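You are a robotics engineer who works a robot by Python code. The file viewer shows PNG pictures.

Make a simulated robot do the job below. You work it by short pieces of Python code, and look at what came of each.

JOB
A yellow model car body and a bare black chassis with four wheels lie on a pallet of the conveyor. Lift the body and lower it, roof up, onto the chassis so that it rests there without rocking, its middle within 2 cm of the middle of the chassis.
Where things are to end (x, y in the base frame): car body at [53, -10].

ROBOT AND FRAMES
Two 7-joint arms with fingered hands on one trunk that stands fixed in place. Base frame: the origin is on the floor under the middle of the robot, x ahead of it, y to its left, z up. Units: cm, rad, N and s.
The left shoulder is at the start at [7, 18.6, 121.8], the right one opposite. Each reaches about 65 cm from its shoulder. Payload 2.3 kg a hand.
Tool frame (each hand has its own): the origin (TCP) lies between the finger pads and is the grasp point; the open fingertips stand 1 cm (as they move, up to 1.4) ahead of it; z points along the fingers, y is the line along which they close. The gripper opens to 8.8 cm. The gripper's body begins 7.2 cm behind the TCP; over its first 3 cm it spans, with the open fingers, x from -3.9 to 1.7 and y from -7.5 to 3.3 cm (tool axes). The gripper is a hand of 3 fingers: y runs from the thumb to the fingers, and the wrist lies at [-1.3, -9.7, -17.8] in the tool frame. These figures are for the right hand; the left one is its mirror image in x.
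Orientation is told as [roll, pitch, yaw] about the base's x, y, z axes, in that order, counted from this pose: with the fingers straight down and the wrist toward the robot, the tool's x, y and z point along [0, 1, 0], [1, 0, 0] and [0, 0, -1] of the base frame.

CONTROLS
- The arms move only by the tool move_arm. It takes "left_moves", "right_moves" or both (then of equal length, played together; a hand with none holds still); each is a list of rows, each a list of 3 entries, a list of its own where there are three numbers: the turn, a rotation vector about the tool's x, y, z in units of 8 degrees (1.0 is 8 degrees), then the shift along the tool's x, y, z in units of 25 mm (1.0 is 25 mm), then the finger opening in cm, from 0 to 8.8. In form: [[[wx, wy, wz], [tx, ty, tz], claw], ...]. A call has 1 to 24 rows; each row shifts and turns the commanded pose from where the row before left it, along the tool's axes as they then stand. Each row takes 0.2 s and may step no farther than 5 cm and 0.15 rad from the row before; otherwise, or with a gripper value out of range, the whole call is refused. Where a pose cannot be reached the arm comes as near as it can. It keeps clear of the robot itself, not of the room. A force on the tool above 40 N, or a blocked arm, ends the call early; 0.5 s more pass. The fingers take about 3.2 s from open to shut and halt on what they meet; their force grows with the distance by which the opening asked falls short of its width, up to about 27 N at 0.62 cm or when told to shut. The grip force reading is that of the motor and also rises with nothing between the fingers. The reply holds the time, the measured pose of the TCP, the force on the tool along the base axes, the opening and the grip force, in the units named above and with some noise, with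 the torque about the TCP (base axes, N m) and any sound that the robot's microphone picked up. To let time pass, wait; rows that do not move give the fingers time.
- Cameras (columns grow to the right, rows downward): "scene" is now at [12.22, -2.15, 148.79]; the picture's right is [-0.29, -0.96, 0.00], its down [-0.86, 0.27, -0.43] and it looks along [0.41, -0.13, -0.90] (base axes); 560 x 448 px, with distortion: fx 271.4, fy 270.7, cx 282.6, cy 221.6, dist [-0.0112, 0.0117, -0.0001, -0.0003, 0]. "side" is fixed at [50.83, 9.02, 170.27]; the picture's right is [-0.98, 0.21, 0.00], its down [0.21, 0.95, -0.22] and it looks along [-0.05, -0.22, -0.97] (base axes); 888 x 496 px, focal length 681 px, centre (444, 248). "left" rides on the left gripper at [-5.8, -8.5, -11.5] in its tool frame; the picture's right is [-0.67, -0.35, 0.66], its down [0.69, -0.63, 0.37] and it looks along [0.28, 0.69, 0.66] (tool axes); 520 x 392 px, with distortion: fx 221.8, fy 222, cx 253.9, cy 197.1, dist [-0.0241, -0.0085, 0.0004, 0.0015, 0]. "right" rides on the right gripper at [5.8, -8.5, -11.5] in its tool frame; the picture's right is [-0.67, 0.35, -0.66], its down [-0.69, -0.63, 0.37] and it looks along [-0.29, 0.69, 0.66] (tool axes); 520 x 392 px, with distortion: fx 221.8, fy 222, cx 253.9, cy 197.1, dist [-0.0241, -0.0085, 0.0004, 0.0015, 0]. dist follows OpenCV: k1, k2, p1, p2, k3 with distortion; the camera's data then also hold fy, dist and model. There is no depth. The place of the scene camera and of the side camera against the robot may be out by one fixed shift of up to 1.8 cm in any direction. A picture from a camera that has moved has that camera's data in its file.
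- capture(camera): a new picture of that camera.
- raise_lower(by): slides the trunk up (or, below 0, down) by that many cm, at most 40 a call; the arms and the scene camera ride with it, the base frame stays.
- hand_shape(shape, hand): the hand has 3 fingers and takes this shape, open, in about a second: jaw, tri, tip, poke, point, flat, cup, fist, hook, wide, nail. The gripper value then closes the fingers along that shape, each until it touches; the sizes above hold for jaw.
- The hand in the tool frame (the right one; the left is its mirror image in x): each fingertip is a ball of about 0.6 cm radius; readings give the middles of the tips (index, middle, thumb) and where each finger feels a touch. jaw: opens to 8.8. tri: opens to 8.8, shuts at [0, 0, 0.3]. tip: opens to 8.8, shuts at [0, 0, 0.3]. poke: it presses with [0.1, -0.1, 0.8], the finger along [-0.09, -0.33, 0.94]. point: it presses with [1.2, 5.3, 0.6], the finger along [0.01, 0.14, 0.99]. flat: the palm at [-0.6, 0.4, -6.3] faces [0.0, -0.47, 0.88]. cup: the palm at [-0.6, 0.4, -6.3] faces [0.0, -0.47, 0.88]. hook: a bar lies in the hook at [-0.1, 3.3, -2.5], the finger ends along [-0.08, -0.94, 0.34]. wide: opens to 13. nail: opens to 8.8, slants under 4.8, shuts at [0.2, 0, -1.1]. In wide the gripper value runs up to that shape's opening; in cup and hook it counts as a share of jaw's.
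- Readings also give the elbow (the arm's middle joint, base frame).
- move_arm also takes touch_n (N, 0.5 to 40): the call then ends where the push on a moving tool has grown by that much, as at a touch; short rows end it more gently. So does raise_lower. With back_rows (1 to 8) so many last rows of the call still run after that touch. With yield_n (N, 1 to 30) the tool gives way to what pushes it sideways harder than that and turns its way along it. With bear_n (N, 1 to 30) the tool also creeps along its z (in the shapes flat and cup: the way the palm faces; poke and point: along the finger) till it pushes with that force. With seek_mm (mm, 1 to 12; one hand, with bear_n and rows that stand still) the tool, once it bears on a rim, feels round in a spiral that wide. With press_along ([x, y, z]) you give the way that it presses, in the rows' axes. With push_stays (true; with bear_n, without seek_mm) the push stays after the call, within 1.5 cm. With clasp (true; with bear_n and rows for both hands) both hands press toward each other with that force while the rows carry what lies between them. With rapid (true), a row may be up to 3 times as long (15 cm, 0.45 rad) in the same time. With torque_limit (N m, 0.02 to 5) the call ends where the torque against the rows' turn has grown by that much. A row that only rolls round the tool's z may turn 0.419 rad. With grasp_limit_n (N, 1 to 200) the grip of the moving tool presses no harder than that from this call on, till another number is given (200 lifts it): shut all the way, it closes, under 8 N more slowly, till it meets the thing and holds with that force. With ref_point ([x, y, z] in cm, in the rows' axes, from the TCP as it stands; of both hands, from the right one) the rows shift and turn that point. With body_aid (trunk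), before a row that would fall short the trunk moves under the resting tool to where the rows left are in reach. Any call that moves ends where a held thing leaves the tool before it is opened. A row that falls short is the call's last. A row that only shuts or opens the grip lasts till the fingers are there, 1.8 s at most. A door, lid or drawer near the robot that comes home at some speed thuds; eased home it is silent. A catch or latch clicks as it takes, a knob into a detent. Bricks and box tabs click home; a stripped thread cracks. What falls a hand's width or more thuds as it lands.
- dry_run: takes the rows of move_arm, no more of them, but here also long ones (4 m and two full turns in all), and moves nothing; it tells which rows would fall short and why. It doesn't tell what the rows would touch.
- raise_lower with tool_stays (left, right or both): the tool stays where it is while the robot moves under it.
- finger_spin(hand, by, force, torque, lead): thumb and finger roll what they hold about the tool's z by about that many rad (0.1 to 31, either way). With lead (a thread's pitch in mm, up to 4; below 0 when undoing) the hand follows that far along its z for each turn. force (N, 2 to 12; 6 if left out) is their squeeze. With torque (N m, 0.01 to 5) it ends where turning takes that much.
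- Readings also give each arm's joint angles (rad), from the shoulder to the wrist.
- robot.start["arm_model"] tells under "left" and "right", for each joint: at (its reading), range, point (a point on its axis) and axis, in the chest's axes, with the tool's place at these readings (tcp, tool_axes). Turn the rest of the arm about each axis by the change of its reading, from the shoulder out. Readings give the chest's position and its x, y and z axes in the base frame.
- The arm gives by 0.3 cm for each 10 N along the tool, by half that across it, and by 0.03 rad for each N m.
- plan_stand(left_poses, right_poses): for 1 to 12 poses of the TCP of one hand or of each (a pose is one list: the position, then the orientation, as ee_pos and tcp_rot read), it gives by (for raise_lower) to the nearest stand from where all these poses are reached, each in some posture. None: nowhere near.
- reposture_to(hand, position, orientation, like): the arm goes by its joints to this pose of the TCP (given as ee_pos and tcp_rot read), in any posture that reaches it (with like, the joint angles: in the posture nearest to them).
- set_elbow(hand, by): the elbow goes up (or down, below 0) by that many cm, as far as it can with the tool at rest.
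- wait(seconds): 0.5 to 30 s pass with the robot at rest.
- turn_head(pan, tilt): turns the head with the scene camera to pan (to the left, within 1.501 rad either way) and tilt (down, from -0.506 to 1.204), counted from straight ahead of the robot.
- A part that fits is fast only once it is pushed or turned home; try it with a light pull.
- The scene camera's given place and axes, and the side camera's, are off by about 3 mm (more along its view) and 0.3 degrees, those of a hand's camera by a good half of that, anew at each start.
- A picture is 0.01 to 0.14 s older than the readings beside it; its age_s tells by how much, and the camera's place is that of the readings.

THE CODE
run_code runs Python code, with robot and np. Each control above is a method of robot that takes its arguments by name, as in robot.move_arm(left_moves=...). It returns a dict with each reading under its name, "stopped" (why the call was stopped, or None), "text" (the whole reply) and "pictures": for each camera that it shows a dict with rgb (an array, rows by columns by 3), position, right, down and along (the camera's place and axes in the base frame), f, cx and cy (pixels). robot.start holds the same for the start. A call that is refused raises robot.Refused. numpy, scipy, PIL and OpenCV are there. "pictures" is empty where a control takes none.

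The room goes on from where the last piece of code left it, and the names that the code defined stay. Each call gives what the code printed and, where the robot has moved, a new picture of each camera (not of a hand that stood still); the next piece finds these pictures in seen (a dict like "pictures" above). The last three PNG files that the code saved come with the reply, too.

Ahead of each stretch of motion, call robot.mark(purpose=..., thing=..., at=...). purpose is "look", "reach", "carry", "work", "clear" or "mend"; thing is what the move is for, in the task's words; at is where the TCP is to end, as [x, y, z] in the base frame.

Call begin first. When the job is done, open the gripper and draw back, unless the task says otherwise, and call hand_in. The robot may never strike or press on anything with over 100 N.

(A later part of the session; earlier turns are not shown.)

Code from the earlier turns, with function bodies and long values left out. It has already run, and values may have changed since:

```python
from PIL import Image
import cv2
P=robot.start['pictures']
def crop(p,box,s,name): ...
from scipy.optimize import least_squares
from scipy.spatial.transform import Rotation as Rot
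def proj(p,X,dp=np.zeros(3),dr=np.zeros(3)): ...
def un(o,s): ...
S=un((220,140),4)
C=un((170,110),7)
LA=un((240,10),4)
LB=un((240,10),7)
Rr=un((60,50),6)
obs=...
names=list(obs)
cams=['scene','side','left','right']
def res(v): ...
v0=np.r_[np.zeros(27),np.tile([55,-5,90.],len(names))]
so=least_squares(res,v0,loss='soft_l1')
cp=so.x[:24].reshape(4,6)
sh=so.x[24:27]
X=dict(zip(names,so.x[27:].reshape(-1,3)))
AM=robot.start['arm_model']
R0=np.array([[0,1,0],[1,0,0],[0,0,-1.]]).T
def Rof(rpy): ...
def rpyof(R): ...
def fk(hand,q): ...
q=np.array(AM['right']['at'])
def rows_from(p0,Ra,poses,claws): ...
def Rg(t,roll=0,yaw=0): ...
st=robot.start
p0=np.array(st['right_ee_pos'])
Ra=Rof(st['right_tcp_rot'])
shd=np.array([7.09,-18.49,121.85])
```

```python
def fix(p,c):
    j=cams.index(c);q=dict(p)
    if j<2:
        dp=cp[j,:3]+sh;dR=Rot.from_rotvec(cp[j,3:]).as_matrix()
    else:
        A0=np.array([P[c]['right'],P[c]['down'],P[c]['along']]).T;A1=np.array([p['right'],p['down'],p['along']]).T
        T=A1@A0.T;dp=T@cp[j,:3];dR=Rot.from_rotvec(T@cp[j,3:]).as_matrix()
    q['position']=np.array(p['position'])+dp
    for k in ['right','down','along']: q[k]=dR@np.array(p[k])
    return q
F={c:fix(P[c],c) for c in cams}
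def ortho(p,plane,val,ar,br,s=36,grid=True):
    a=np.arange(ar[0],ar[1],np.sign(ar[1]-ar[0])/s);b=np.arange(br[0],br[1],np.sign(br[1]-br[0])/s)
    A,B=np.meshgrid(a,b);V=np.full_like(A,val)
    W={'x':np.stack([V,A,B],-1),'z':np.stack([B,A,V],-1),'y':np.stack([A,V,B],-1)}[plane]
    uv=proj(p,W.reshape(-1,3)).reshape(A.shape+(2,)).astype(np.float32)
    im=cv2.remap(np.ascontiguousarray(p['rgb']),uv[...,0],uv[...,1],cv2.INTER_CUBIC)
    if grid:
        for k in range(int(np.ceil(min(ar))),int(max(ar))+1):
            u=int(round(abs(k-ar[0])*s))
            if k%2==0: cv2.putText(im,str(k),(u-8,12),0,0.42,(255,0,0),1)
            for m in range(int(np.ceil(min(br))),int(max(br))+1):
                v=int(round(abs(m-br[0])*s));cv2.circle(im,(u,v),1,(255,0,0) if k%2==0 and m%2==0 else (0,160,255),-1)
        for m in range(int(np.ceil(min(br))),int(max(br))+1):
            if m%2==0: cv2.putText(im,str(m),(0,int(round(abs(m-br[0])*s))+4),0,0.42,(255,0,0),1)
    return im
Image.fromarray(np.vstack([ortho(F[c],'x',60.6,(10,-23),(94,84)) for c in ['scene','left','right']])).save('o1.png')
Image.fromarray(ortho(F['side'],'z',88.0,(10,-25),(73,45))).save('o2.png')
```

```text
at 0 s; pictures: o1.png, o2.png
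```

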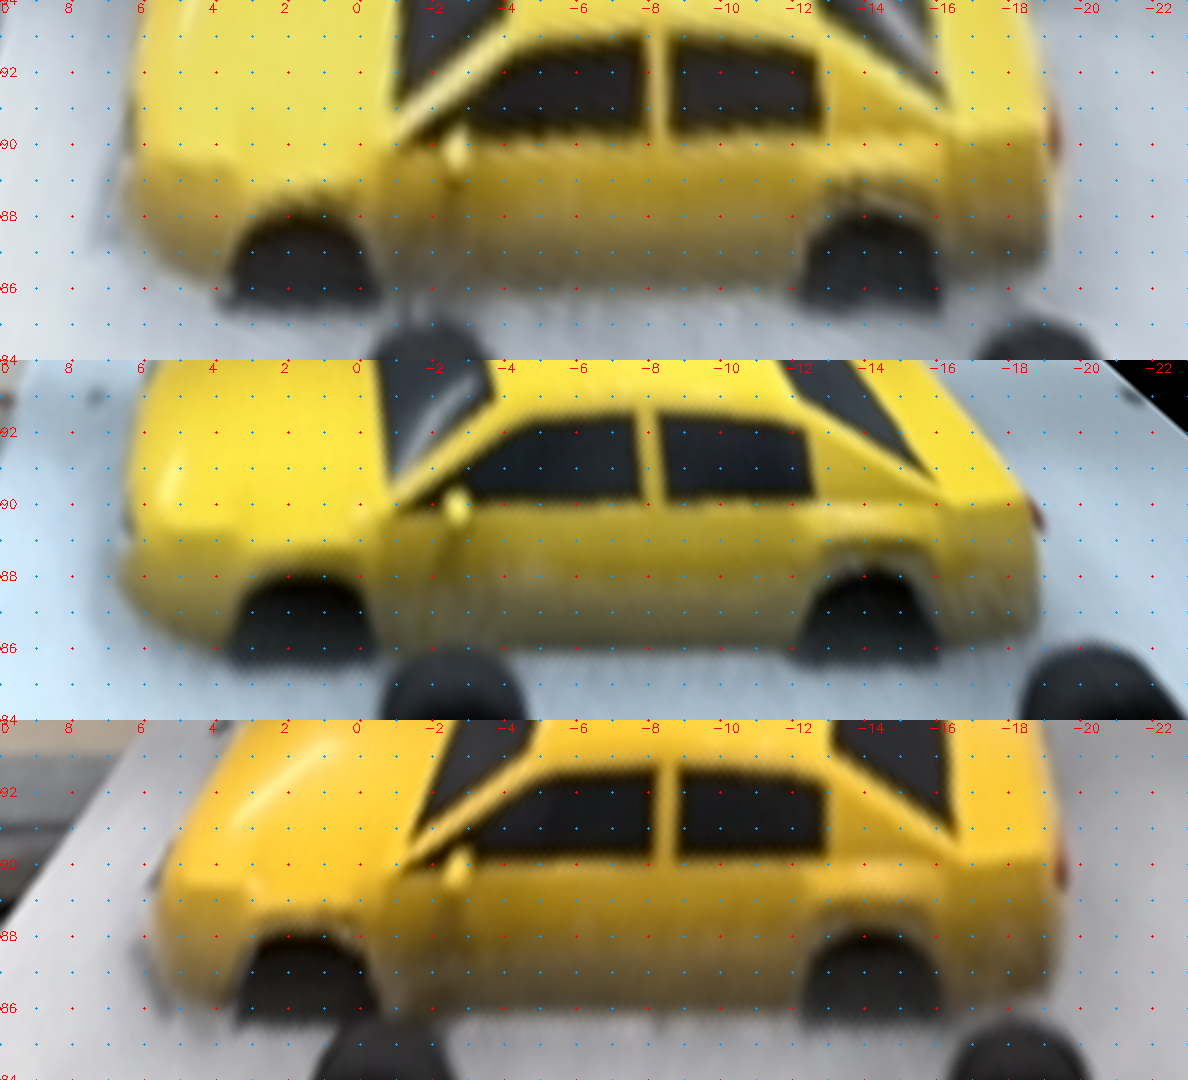

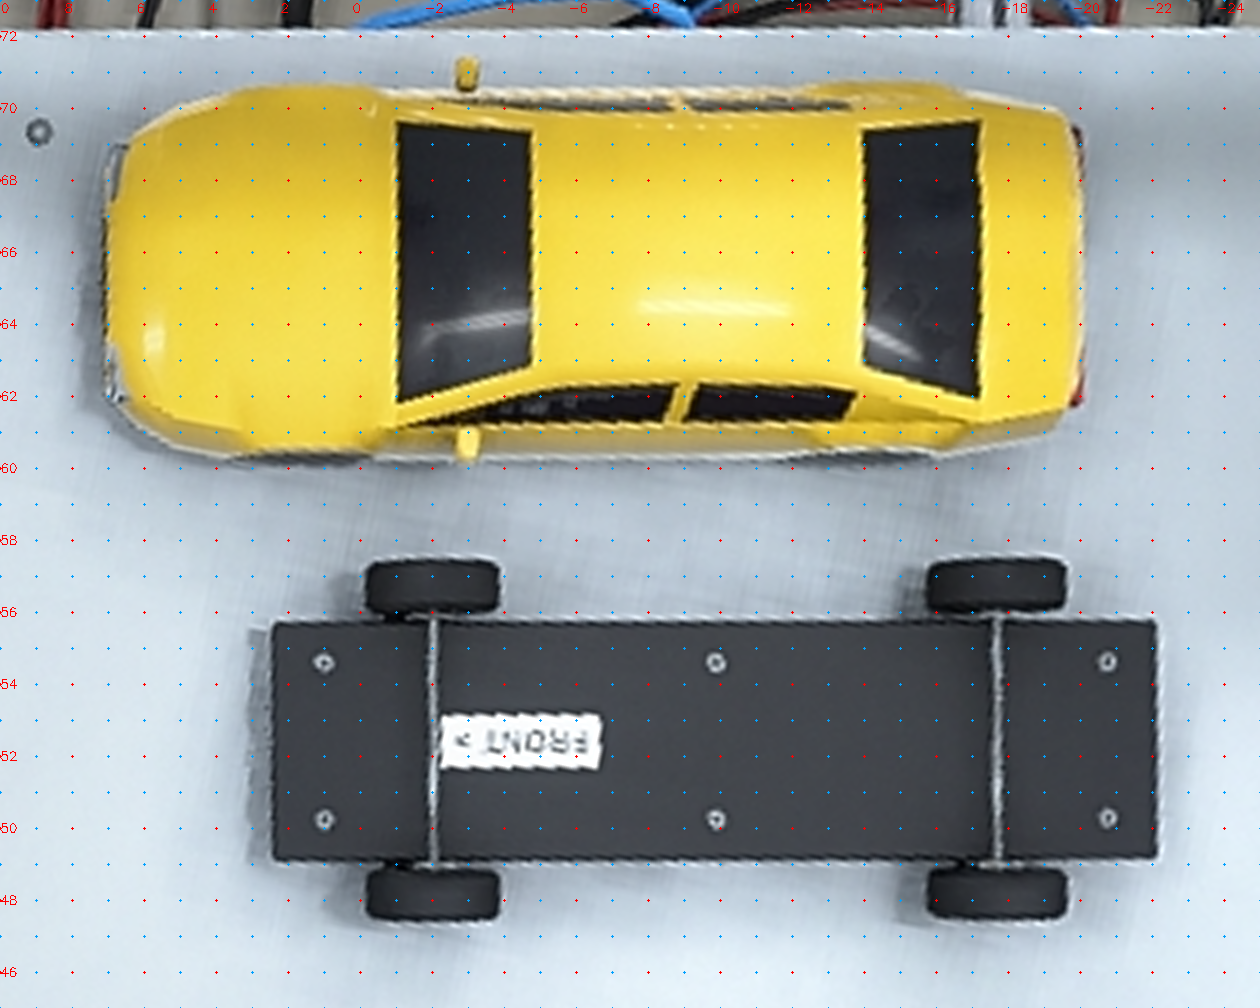

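```python
def ray(p,uv):
    K=np.array([[p['f'],0,p['cx']],[0,p.get('fy',p['f']),p['cy']],[0,0,1.]])
    n=cv2.undistortPoints(np.array([[uv]],float),K,np.array(p.get('dist',np.zeros(5)),float))[0,0]
    return np.array(p['along'])+n[0]*np.array(p['right'])+n[1]*np.array(p['down'])
def tri(lst):
    A=np.zeros((3,3));b=np.zeros(3)
    for p,uv in lst:
        d=ray(p,uv);d/=np.linalg.norm(d);M=np.eye(3)-np.outer(d,d);A+=M;b+=M@p['position']
    return np.linalg.solve(A,b)
# beam (along y): intersect in xz
for us,uc in [((596,250),(150,38)),((680,250),(150,38))]:
    a=ray(F['side'],us);b=ray(F['scene'],uc)
    s_=np.linalg.solve(np.array([[a[0],-b[0]],[a[2],-b[2]]]),(F['scene']['position']-F['side']['position'])[[0,2]])
    print('beam',F['side']['position']+s_[0]*a)
print('bar',tri([(F['side'],(449,28)),(F['right'],(237,354))]))
pl=np.array(st['left_ee_pos']);Rl=Rof(st['left_tcp_rot'])
r=robot.dry_run(left_moves=rows_from(pl,Rl,[(pl+[0,0,2*k],Rl) for k in range(1,11)],[8.8]*10));print(r['text'])
```

```text
beam [ 41.367   1.697 133.412]
beam [ 37.627   2.962 135.402]
bar [ 38.763 -45.859  77.594]
every row is in reach
left fingertips at the last pose, as now bent (base frame): [[44.4, 7.3, 123.8], [44.5, 8.7, 123.7], [34.5, 7.8, 123.9]]
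at 0 s; pictures: scene, side
```

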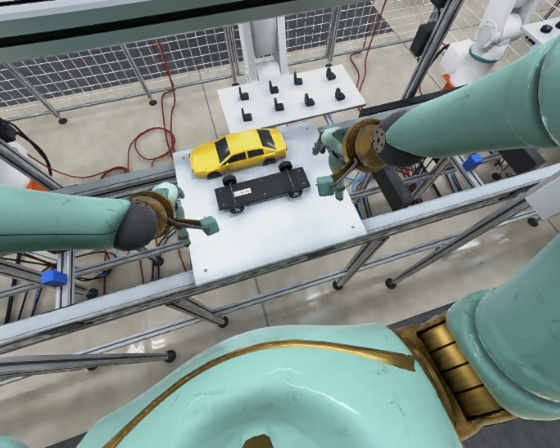

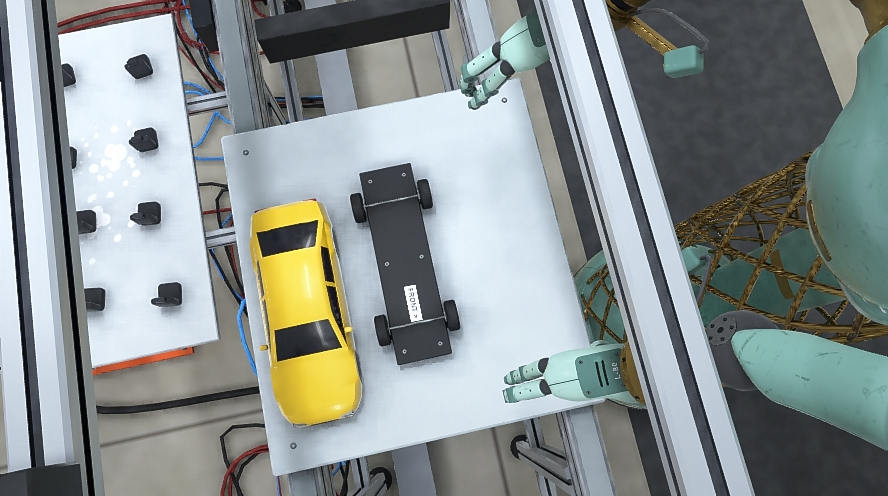

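```python
robot.mark(purpose="reach",thing="yellow car body",at=[65.3,-6.8,87.5])
r=robot.raise_lower(by=-18,tool_stays="left");print(r['text'])
if r['stopped'] is None:
    r=robot.hand_shape(shape="wide",hand="right");print(r['text'])
```

```text
time: 3.2
left_ee_pos: [39.72, 7.81, 104.18]
left_tcp_rot: [0.0, 0.001, 0.001]
left_ft_force: [0.4, 0.0, 0.0]
left_ft_torque: [0.0, 0.0, 0.01]
left_finger_gap: 8.75
left_grip_force: 0.0
left_shape: jaw
left_fingertips: [[-0.51, 4.95, 0.14], [0.88, 5.02, 0.33], [-0.05, -4.96, 0.12]]
left_joint angles: [2.882, 0.286, 0.737, 1.841, 2.166, 0.916, -2.073]
left_elbow: [14.36, 23.8, 125.0]
right_ee_pos: [37.66, -19.11, 92.19]
right_tcp_rot: [0.003, 0.0, 0.001]
right_ft_force: [0.8, -0.2, -0.4]
right_ft_torque: [-0.02, 0.02, 0.04]
right_finger_gap: 8.79
right_grip_force: 0.0
right_shape: jaw
right_fingertips: [[0.47, 4.89, 0.28], [-0.92, 5.06, 0.25], [-0.02, -5.01, 0.12]]
right_joint angles: [2.946, 0.073, -0.058, 2.342, 0.099, 0.045, -0.194]
right_elbow: [13.62, -20.48, 125.42]
trunk travel left (down, up): [-59.6, 24.4]
chest position: [0.34, 0.02, 104.25]
chest axes: [[1.0, 0.0, -0.0035], [0.0, 1.0, 0.0004], [0.0035, -0.0004, 1.0]]
head pan, tilt: [-0.298, 1.122]
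time: 4.1
left_ee_pos: [39.73, 7.81, 104.13]
left_tcp_rot: [0.0, 0.001, 0.001]
left_ft_force: [0.3, -0.8, -0.4]
left_ft_torque: [-0.01, -0.01, 0.0]
left_finger_gap: 8.75
left_grip_force: 0.1
left_shape: jaw
left_fingertips: [[-0.51, 4.95, 0.14], [0.88, 5.02, 0.33], [-0.05, -4.96, 0.12]]
left_joint angles: [2.882, 0.284, 0.735, 1.843, 2.164, 0.915, -2.072]
left_elbow: [14.4, 23.65, 125.21]
right_ee_pos: [37.65, -19.11, 92.15]
right_tcp_rot: [0.003, 0.0, 0.001]
right_ft_force: [-0.7, 0.8, -0.1]
right_ft_torque: [0.02, 0.01, -0.03]
right_finger_gap: 12.65
right_grip_force: 0.1
right_shape: wide
right_fingertips: [[0.47, 7.02, -1.07], [-0.87, 6.84, -0.94], [0.02, -7.05, -1.22]]
right_joint angles: [2.944, 0.075, -0.058, 2.342, 0.099, 0.047, -0.194]
right_elbow: [13.62, -20.48, 125.42]
trunk travel left (down, up): [-59.6, 24.4]
chest position: [0.33, 0.02, 104.26]
chest axes: [[1.0, 0.0, -0.0035], [0.0, 1.0, 0.0004], [0.0035, -0.0004, 1.0]]
head pan, tilt: [-0.298, 1.122]
at 4 s; pictures: scene, right, side
```

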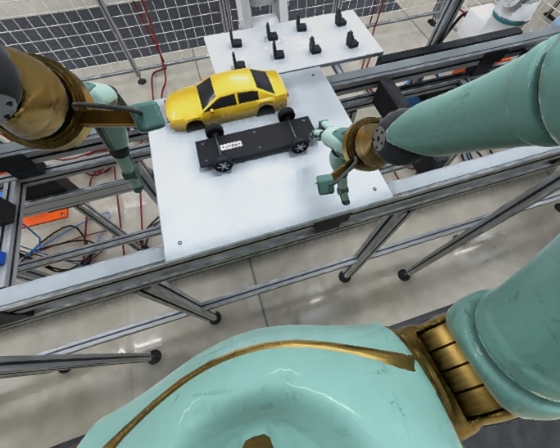

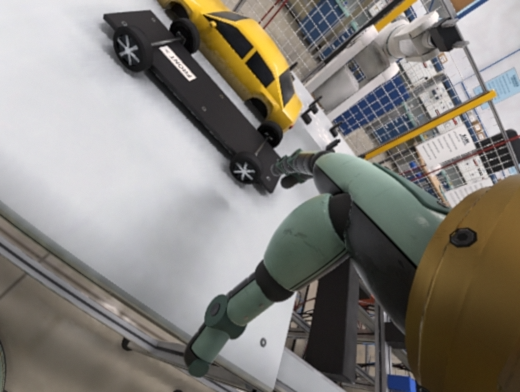

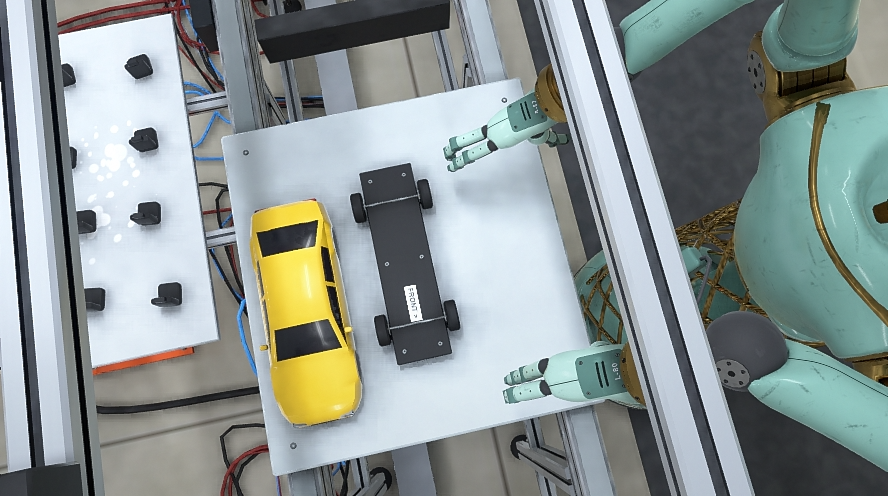

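```python
cur=r;S1=dict(seen)
def totool(p,pos,R):
    q=dict(p);q['position']=R.T@(np.array(p['position'])-pos)
    for k in ['right','down','along']: q[k]=R.T@np.array(p[k])
    return q
pa=totool(F['right'],np.array(st['right_ee_pos']),Rof(st['right_tcp_rot']))
pb=totool(fix(S1['right'],'right'),np.array(cur['right_ee_pos']),Rof(cur['right_tcp_rot']))
Image.fromarray(np.vstack([ortho(p,'x',0.5,(-11,11),(-11,3),s=44) for p in [pa,pb]])).save('o1.png')
crop(S1['side'],(430,60,590,190),7,'side.png')
crop(S1['right'],(170,120,420,390),4,'right.png')
```

```text
at 4 s; pictures: o1.png, side.png, right.png
```

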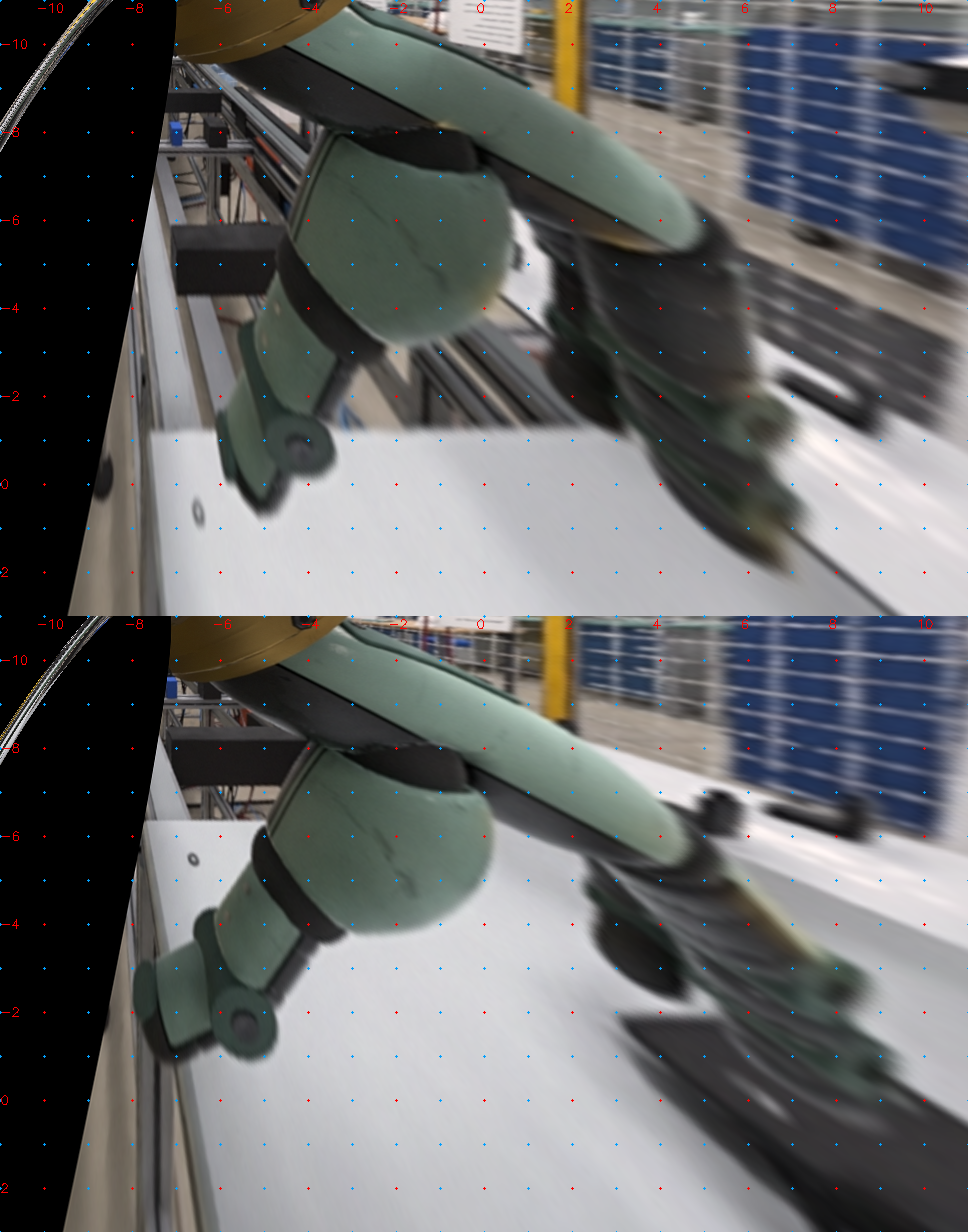

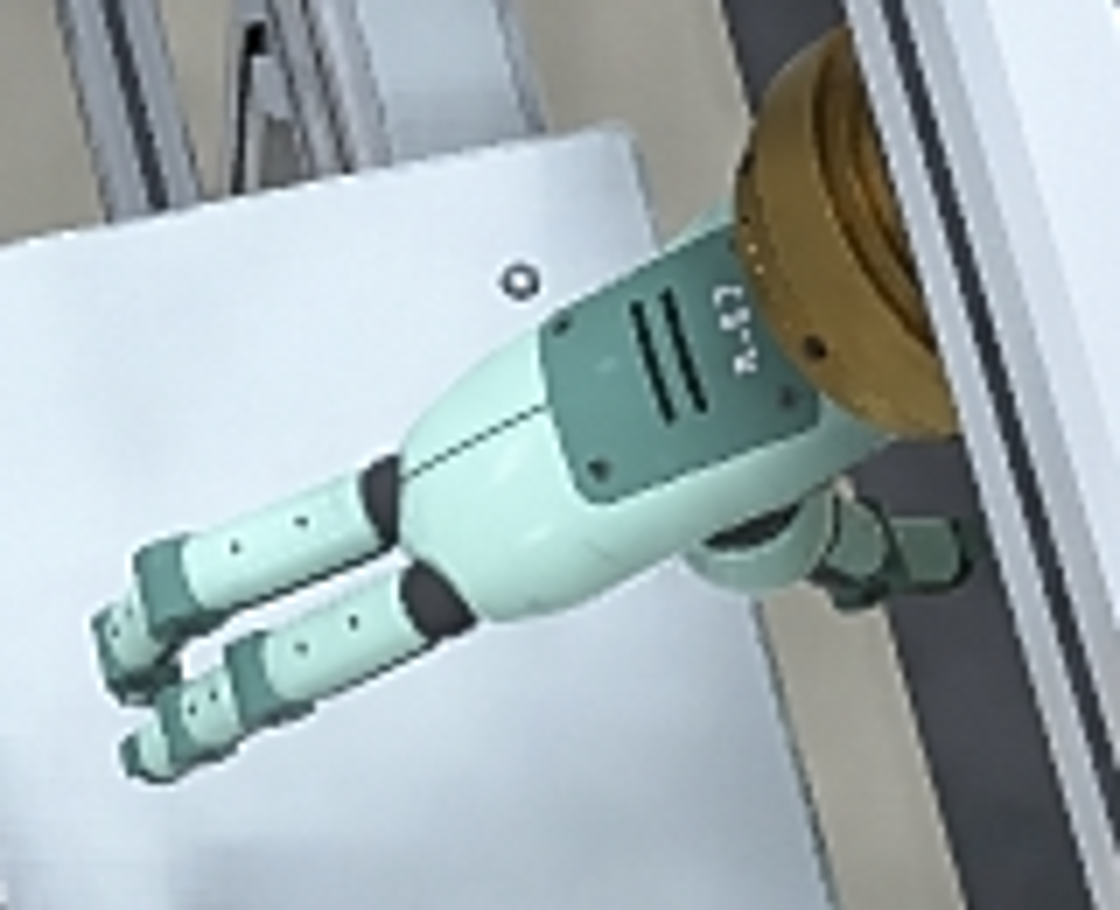

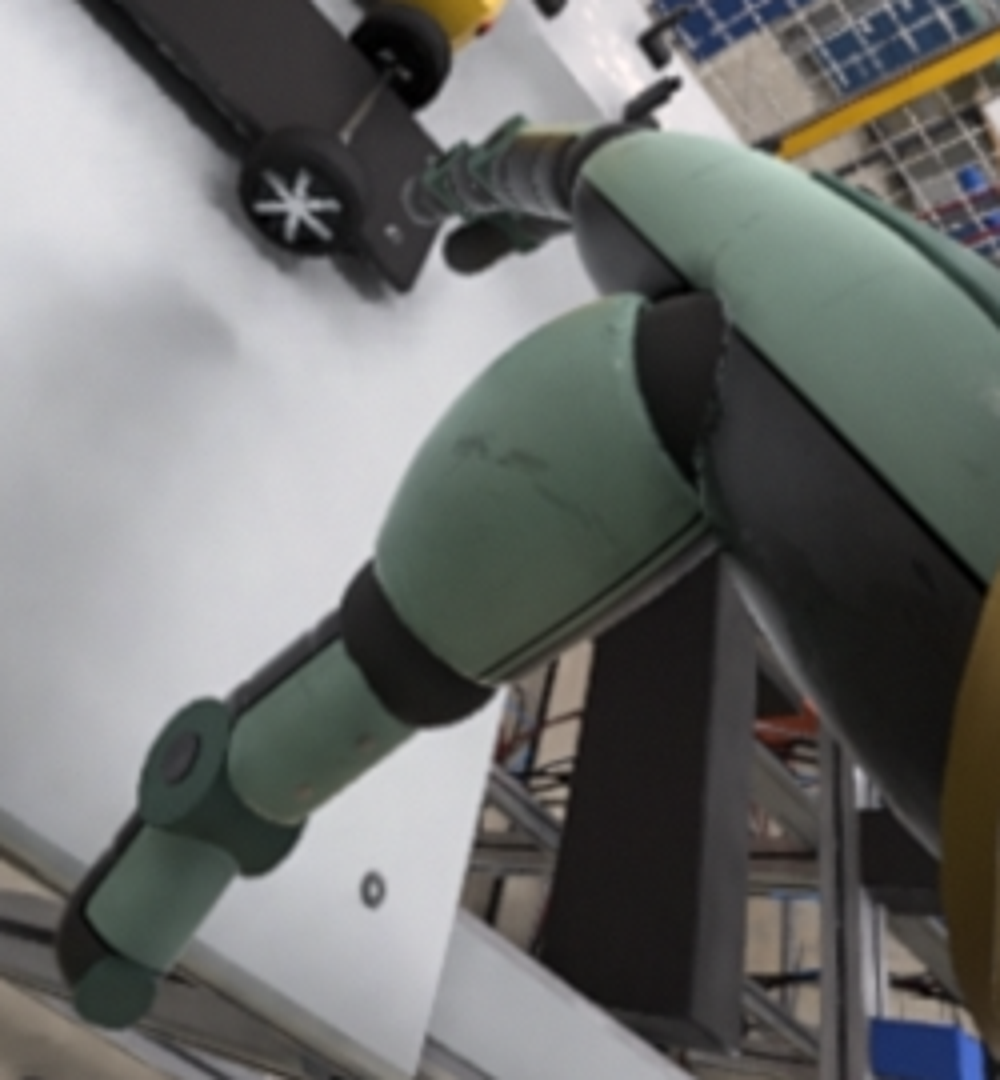

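```python
S1['left']=robot.capture(camera='left')['pictures']['left']
F1={c:fix(S1[c],c) for c in cams}
pos=np.array(cur['right_ee_pos']);Rc=Rof(cur['right_tcp_rot'])
T1={c:totool(F1[c],pos,Rc) for c in cams}
S_=un((430,60),7);R_=un((170,120),4)
for n,a,b in [('iMCP',(438,600),(590,175)),('iPIP',(268,680),(500,170)),('iDIP',(182,727),(455,185)),('itip',(150,752),(425,200)),('mtip',(150,672),(468,250)),('ttip',(945,553),(105,970)),('tIP',(862,560),(225,785)),('tdisc',(858,597),(180,757))]:
    Xp=tri([(T1['side'],S_(*a)),(T1['right'],R_(*b))]);print(n,Xp,proj(T1['side'],Xp)-S_(*a),proj(T1['right'],Xp)-R_(*b))
for n,b in [('tMCP',(420,640)),('thenar',(550,480)),('tCMC',(690,390))]:
    d=ray(T1['right'],R_(*b));o=T1['right']['position']
    print(n,[o+d*(x-o[0])/d[0] for x in [0.2,0.5,0.8,1.1]])
crop(S1['scene'],(290,100,400,215),9,'scene.png')
crop(S1['scene'],(70,70,180,200),8,'scene2.png')
Image.fromarray(S1['left']['rgb']).resize((1040,784)).save('left.png')
```

```text
iMCP [ 0.92   2.451 -6.264] [[-0.035  1.31 ]] [[2.053 1.53 ]]
iPIP [ 0.753  5.09  -3.748] [[0.068 1.218]] [[1.547 1.12 ]]
iDIP [ 0.552  6.464 -1.949] [[0.054 0.689]] [[0.781 0.567]]
itip [ 0.457  6.981 -0.798] [[0.053 0.583]] [[0.63  0.456]]
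mtip [-0.92   6.686 -0.962] [[0.004 0.376]] [[0.386 0.3  ]]
ttip [-0.478 -7.343 -0.316] [[ 0.147 -0.499]] [[-0.805 -1.288]]
tIP [-0.031 -5.471 -1.926] [[ 0.02  -0.109]] [[-0.225 -0.278]]
tdisc [ 0.417 -5.363 -1.452] [[ 0.024 -0.253]] [[-0.487 -0.511]]
tMCP [array([ 0.2  , -4.122, -4.727]), array([ 0.5  , -4.365, -5.092]), array([ 0.8  , -4.609, -5.458]), array([ 1.1  , -4.852, -5.823])]
thenar [array([ 0.2  , -2.353, -5.972]), array([ 0.5  , -2.693, -6.269]), array([ 0.8  , -3.033, -6.566]), array([ 1.1  , -3.373, -6.864])]
tCMC [array([ 0.2  , -1.662, -7.557]), array([ 0.5  , -2.04 , -7.768]), array([ 0.8  , -2.417, -7.979]), array([ 1.1  , -2.795, -8.19 ])]
at 4 s; pictures: scene.png, scene2.png, left.png
```

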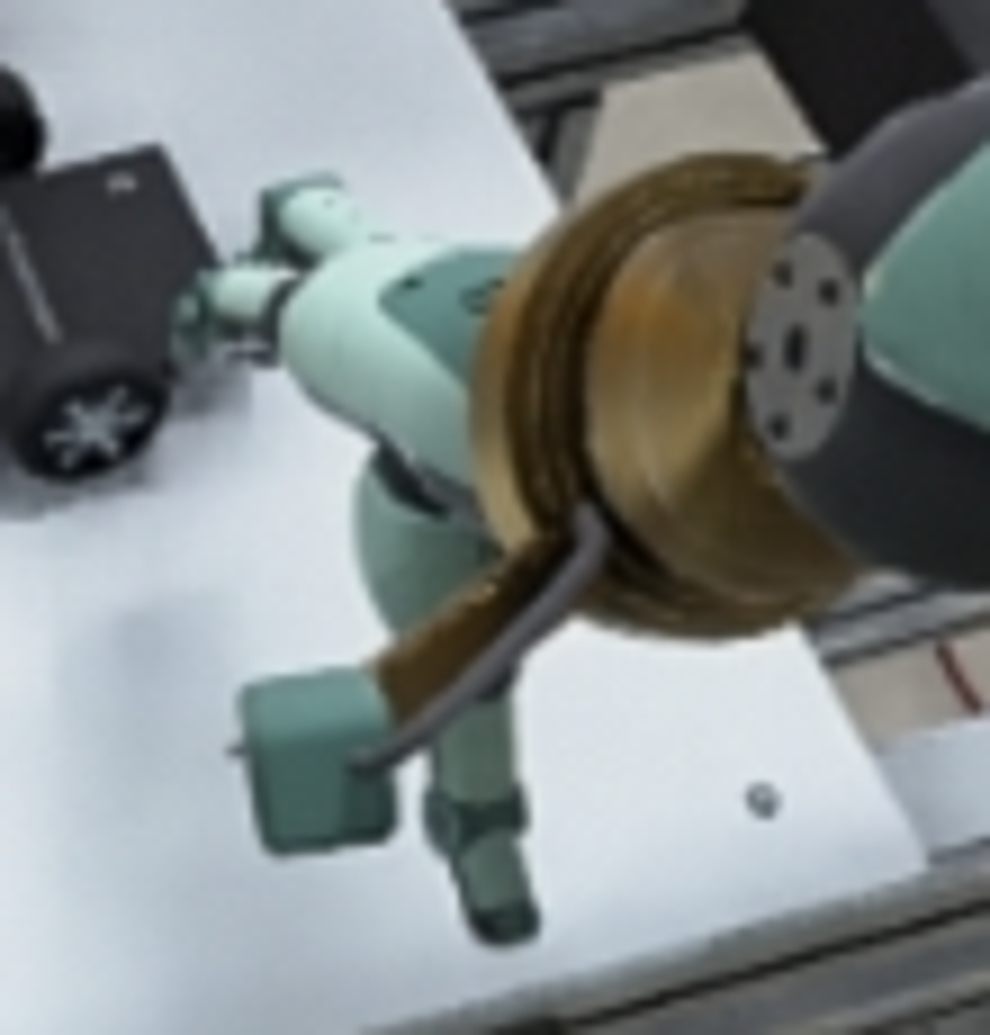

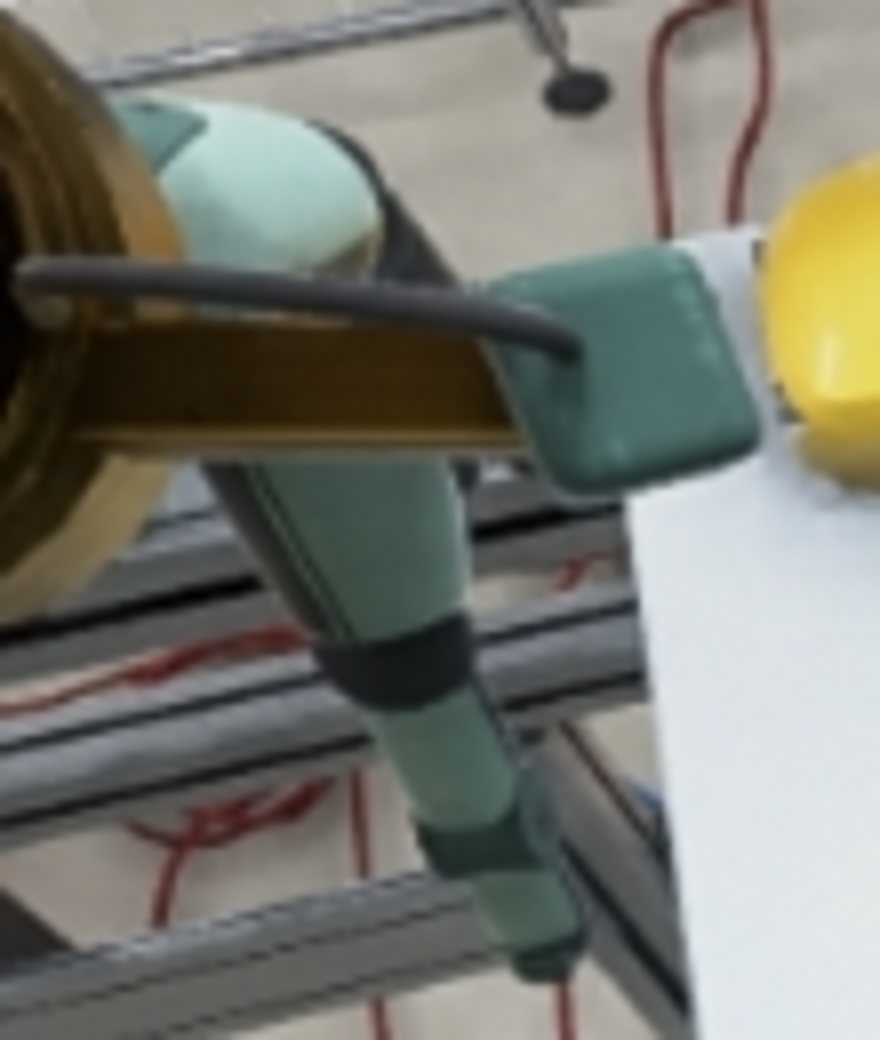

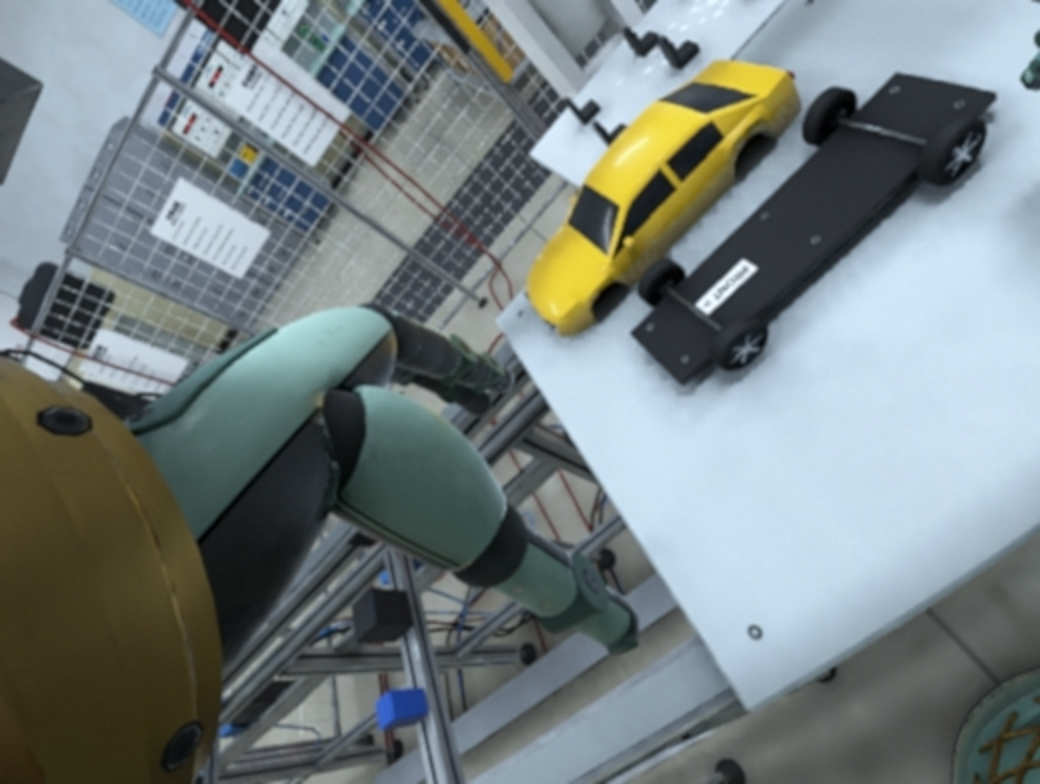

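```python
views=[F['side'],F['scene'],F1['scene'],F['right'],F['left'],F1['right']]
def silh(p,y,zc=90.0):
    # walk outward across the far upper outline in the plane y, return last body point
    o=p['position'];d=np.array([67,zc])-o[[0,2]];d/=np.linalg.norm(d);n=np.array([-d[1],d[0]])
    s=np.arange(0,5,0.02);pts=np.array([67,zc])+s[:,None]*n
    uv=proj(p,np.c_[pts[:,0],np.full(len(s),y),pts[:,1]]).astype(np.float32)
    c=cv2.remap(np.ascontiguousarray(p['rgb']),uv[None,:,0],uv[None,:,1],cv2.INTER_LINEAR)[0].astype(float)
    yel=c[:,0]-c[:,2];i=np.where(yel>75)[0].max()
    return np.degrees(np.arctan2(n[1],n[0])),(pts[i]-[65.48,85.9])@n
for p in views[1:]:
    print([np.round(silh(p,y),2).tolist() for y in [-6,-7,-8,-9]])
Image.fromarray(np.vstack([ortho(F1[c],'x',60.6,(10,-23),(94,84)) for c in ['scene','right']])).save('o1.png')
```

```text
[[42.74, 6.48], [42.74, 6.48], [42.74, 6.48], [42.74, 6.4]]
[[53.24, 6.61], [53.24, 6.65], [53.24, 6.67], [53.24, 6.67]]
[[50.25, 6.76], [50.25, 6.8], [50.25, 6.8], [50.25, 6.76]]
[[54.51, 6.64], [54.51, 6.68], [54.51, 6.86], [54.51, 6.82]]
[[70.29, 6.63], [70.29, 6.71], [70.29, 6.79], [70.29, 6.77]]
at 4 s; pictures: o1.png
```

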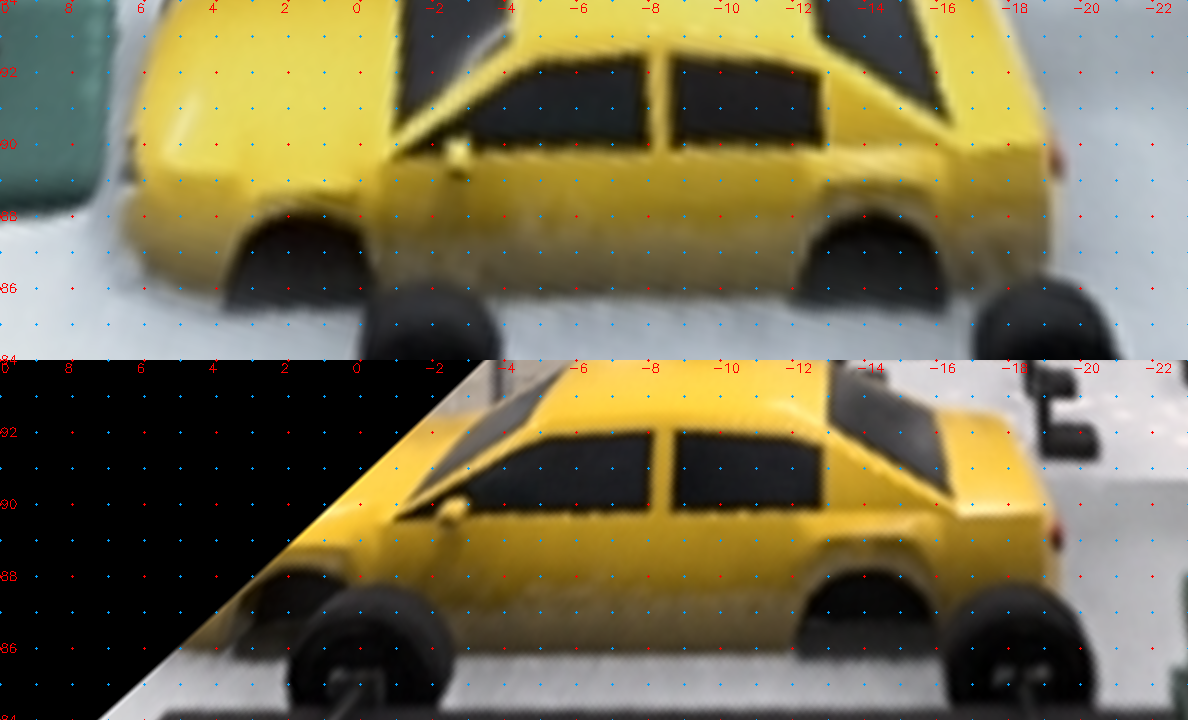

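```python
half=np.array([[4.8,85.9],[5.0,86.8],[5.0,88.2],[4.75,89.2],[4.38,89.65],[3.66,91.5],[3.5,91.68],[3.1,91.95],[1.6,92.25]])
poly=np.vstack([half,(half*[-1,1])[::-1]])+[65.48,0]
polyc=(poly*100).astype(np.float32)
def sd(p): return -cv2.pointPolygonTest(polyc,(float(p[0]*100),float(p[2]*100)),True)/100
FW={'i':[[0.9,2.3,-6.3],[0.75,5.0,-3.7],[0.55,6.3,-2.0],[0.47,7.02,-1.07]],
    'm':[[-0.9,2.6,-6.2],[-0.9,6.1,-4.3],[-0.9,6.95,-2.3],[-0.87,6.84,-0.94]],
    't':[[0.3,-1.6,-7.5],[0.2,-4.0,-4.6],[0,-5.5,-2.2],[0,-7.05,-1.22]]}
FJ={'i':[[0.9,2.3,-6.3],[0.75,4.0,-3.0],[0.55,4.6,-0.95],[0.47,4.89,0.28]],
    'm':[[-0.9,2.6,-6.2],[-0.9,5.2,-3.2],[-0.9,5.45,-1.05],[-0.92,5.06,0.25]],
    't':[[0.3,-1.6,-7.5],[0.2,-3.4,-4.1],[0,-4.7,-1.5],[0,-5.0,0.12]]}
def fpts(k,a):
    J=np.array(FW[k])*(1-a)+np.array(FJ[k])*a;out=[];rad=[]
    for j in range(3):
        for u in np.linspace(0,1,8):
            out.append(J[j]*(1-u)+J[j+1]*u);rad.append((0.75+0.45*np.sin(np.pi*u)) if (k=='t' and j==0) else 0.58)
    return np.array(out),np.array(rad)
shd=np.array([6.85,-18.49,103.85])
def simg(p,R,label):
    s=26;im=np.full((16*s,20*s,3),255,np.uint8);tp=lambda x,z:(int((x-55)*s),int((100-z)*s))
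    cv2.fillPoly(im,[np.array([tp(*q) for q in poly])],(250,210,40));cv2.line(im,tp(55,85.9),tp(72.5,85.9),(0,0,0))
    w=p+R@np.array([-1.3,-9.7,-17.8]);txt=f'{label} reach {np.linalg.norm(w-shd):.2f}'
    for k,col in zip('imt',[(255,0,0),(0,0,255),(0,150,0)]):
        for a in np.arange(0,1.6,0.02):
            Q,rad=fpts(k,a);Q=Q@R.T+p;d=np.array([sd(q) for q in Q])-rad
            if a==0:
                c0=d.min();cv2.polylines(im,[np.array([tp(q[0],q[2]) for q in Q])],False,col,1)
            if d.min()<0:break
        for q,rr in zip(Q,rad):cv2.circle(im,tp(q[0],q[2]),int(rr*s),col,1)
        txt+=f' | {k} gap {c0:.2f} a {a:.2f} seg {d.argmin()/8:.1f} at {Q[d.argmin()][[0,2]].round(1)} tipz {Q[-1][2]:.1f}'
    print(txt);cv2.putText(im,label,(5,15),0,0.5,(0,0,0));return im
ims=[]
for x,z,t,ro,ya in [(65.2,88.3,20,15,-4),(64.6,88.0,18,15,-3),(64.3,88.2,20,12,0),(63.8,87.7,15,15,0),(65.2,88.7,23,15,0),(64.6,87.7,15,20,-7)]:
    ims.append(simg(np.array([x,-6.9,z]),Rg(t,ro,ya),str((x,z,t,ro,ya))))
Image.fromarray(np.vstack([np.hstack(ims[i:i+2]) for i in (0,2,4)])).save('o1.png')
```

```text
(65.2, 88.3, 20, 15, -4) reach 43.73 | i gap 0.78 a 0.48 seg 1.6 at [69.4 92.1] tipz 90.8 | m gap 1.36 a 0.76 seg 2.9 at [70.4 90. ] tipz 90.0 | t gap 0.64 a 0.64 seg 1.9 at [59.9 88.2] tipz 86.7
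(64.6, 88.0, 18, 15, -3) reach 43.61 | i gap 0.16 a 0.10 seg 1.6 at [69.3 92.1] tipz 91.1 | m gap 0.73 a 0.40 seg 2.9 at [70.3 90.1] tipz 90.1 | t gap 0.94 a 1.04 seg 2.6 at [59.9 86.8] tipz 86.3
(64.3, 88.2, 20, 12, 0) reach 43.08 | i gap 0.22 a 0.12 seg 1.9 at [69.4 92.1] tipz 91.4 | m gap 0.57 a 0.32 seg 2.9 at [70.1 90.7] tipz 90.7 | t gap 1.35 a 1.16 seg 2.9 at [60.  86.3] tipz 86.3
(63.8, 87.7, 15, 15, 0) reach 43.66 | i gap -0.62 a 0.00 seg 1.6 at [68.9 91.7] tipz 90.6 | m gap -0.06 a 0.00 seg 2.9 at [70.2 90.1] tipz 90.1 | t gap 1.36 a 1.48 seg 2.9 at [60.1 85.9] tipz 85.9
(65.2, 88.7, 23, 15, 0) reach 43.35 | i gap 1.19 a 0.66 seg 1.9 at [69.4 92. ] tipz 91.2 | m gap 1.55 a 0.90 seg 2.9 at [70.2 90.4] tipz 90.4 | t gap 0.63 a 0.62 seg 1.9 at [59.9 88.3] tipz 86.8
(64.6, 87.7, 15, 20, -7) reach 43.89 | i gap -0.20 a 0.00 seg 1.4 at [69.1 92.1] tipz 90.6 | m gap 0.38 a 0.22 seg 2.9 at [70.6 89.7] tipz 89.7 | t gap 0.71 a 1.06 seg 2.6 at [59.9 86.7] tipz 86.3
at 4 s; pictures: o1.png
```

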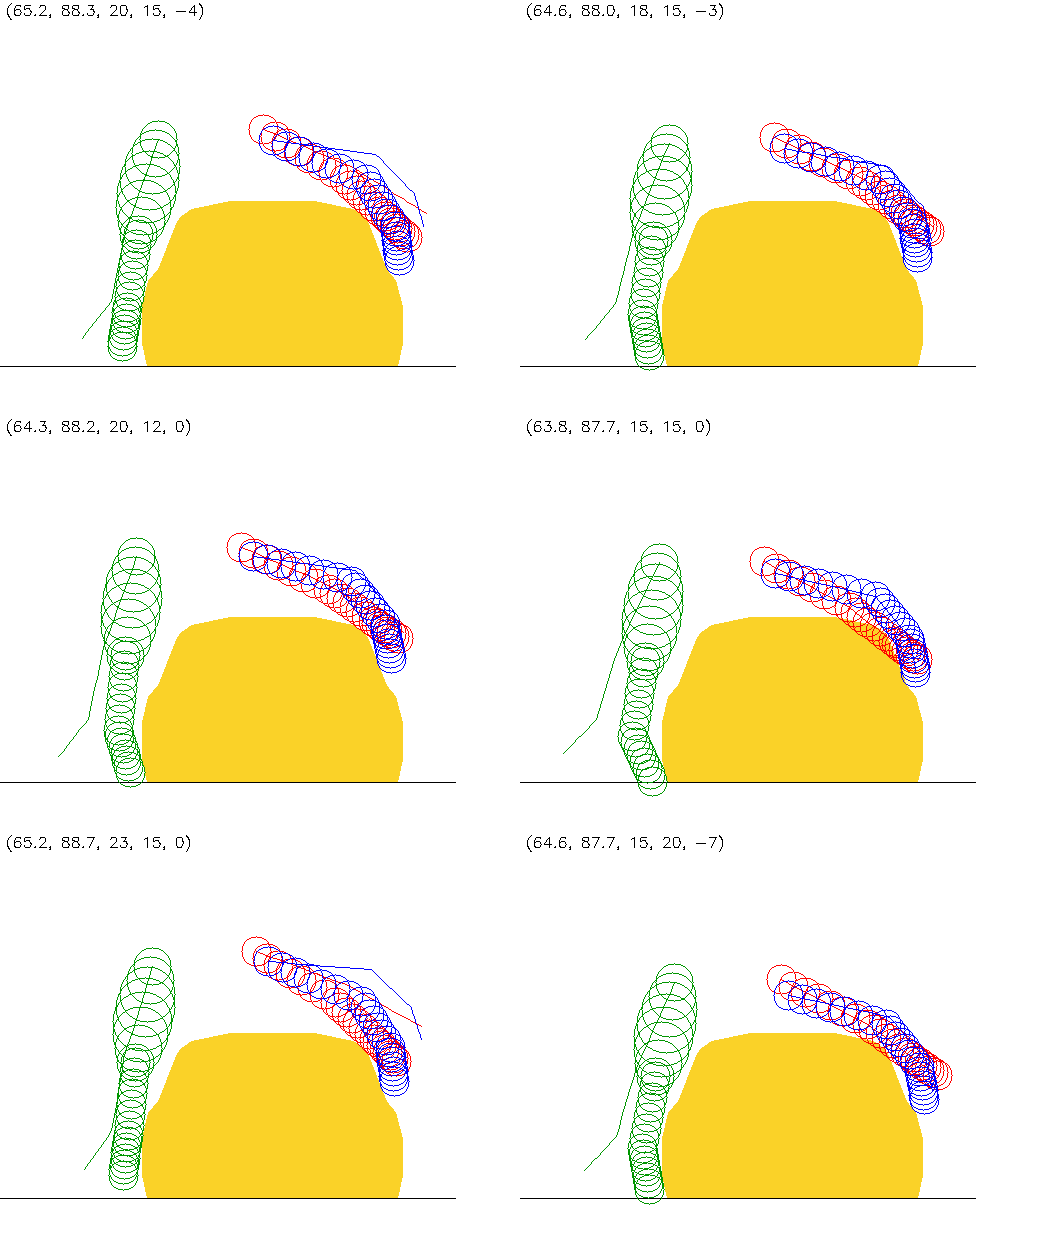

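```python
from scipy.spatial.transform import Slerp
pg=np.array([65.05,-6.9,88.5]);RG=Rg(21,8,1.5)
simg(pg,RG,'chosen')
def bez(ctrl,u):
    c=[np.array(q,float) for q in ctrl]
    while len(c)>1:c=[c[i]*(1-u)+c[i+1]*u for i in range(len(c)-1)]
    return c[0]
def path(ctrl,Ra,Rb,n):
    sl=Slerp([0,1],Rot.from_matrix([Ra,Rb]));us=np.linspace(0,1,400);Q=np.array([bez(ctrl,u) for u in us])
    L=np.r_[0,np.cumsum(np.linalg.norm(np.diff(Q,axis=0),axis=1))];out=[]
    for k in range(1,n+1):
        s=0.5-0.5*np.cos(np.pi*k/n);u=np.interp(s*L[-1],L,us)
        out.append((bez(ctrl,u),sl(min(1,s)).as_matrix()))
    return out
def show(r):
    print('\n'.join(l for l in r['text'].split('\n') if not l.startswith('left_')));print('stopped',r['stopped'],'left',r['left_ee_pos'])
pc=np.array(cur['right_ee_pos']);Rc=Rof(cur['right_tcp_rot'])
pre=np.array([64.2,-6.9,91.6])
ps=path([pc,[46,-13,95.5],[60,-6.9,95.5],pre],Rc,RG,14)
rows=rows_from(pc,Rc,ps,[13]*14)
d=robot.dry_run(right_moves=rows);print(d['text'])
if 'every row' in d['text']:
    robot.mark(purpose="reach",thing="yellow car body",at=pg.tolist())
    cur=robot.move_arm(right_moves=rows);show(cur);print(rpyof(RG))
    lp=robot.capture(camera='left')['pictures']['left'];crop(lp,(240,0,520,200),4,'left.png')
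```

```text
chosen reach 43.71 | i gap 0.89 a 0.50 seg 1.8 at [69.4 92.1] tipz 91.1 | m gap 1.39 a 0.78 seg 2.9 at [70.2 90.3] tipz 90.3 | t gap 0.80 a 0.78 seg 2.1 at [59.9 88.1] tipz 86.7
every row is in reach
right fingertips at the last pose, as now bent (base frame): [[70.1, -6.4, 94.9], [70.2, -7.8, 94.6], [57.0, -7.3, 90.0]]
time: 8.0
right_ee_pos: [64.06, -6.9, 91.26]
right_tcp_rot: [0.133, -0.365, 0.031]
right_ft_force: [-0.1, -0.2, 0.3]
right_ft_torque: [0.0, 0.0, -0.01]
right_finger_gap: 13.01
right_grip_force: 0.0
right_shape: wide
right_fingertips: [[0.55, 6.96, -1.2], [-0.88, 7.07, -1.09], [0.03, -7.19, -1.37]]
right_joint angles: [1.988, -0.204, -0.017, 0.841, 0.248, -0.119, -0.005]
right_elbow: [28.36, -13.85, 110.79]
right joints allow a turn about the tool's z of: [0.175, -0.524]
trunk travel left (down, up): [-59.6, 24.4]
chest position: [0.41, -0.02, 104.25]
chest axes: [[1.0, 0.0, -0.0053], [0.0, 1.0, -0.0004], [0.0053, 0.0004, 1.0]]
head pan, tilt: [-0.298, 1.122]
stopped None left [39.67, 7.87, 104.11]
[ 0.14  -0.367  0.026]
at 8 s; pictures: scene, right, side, left.png
```

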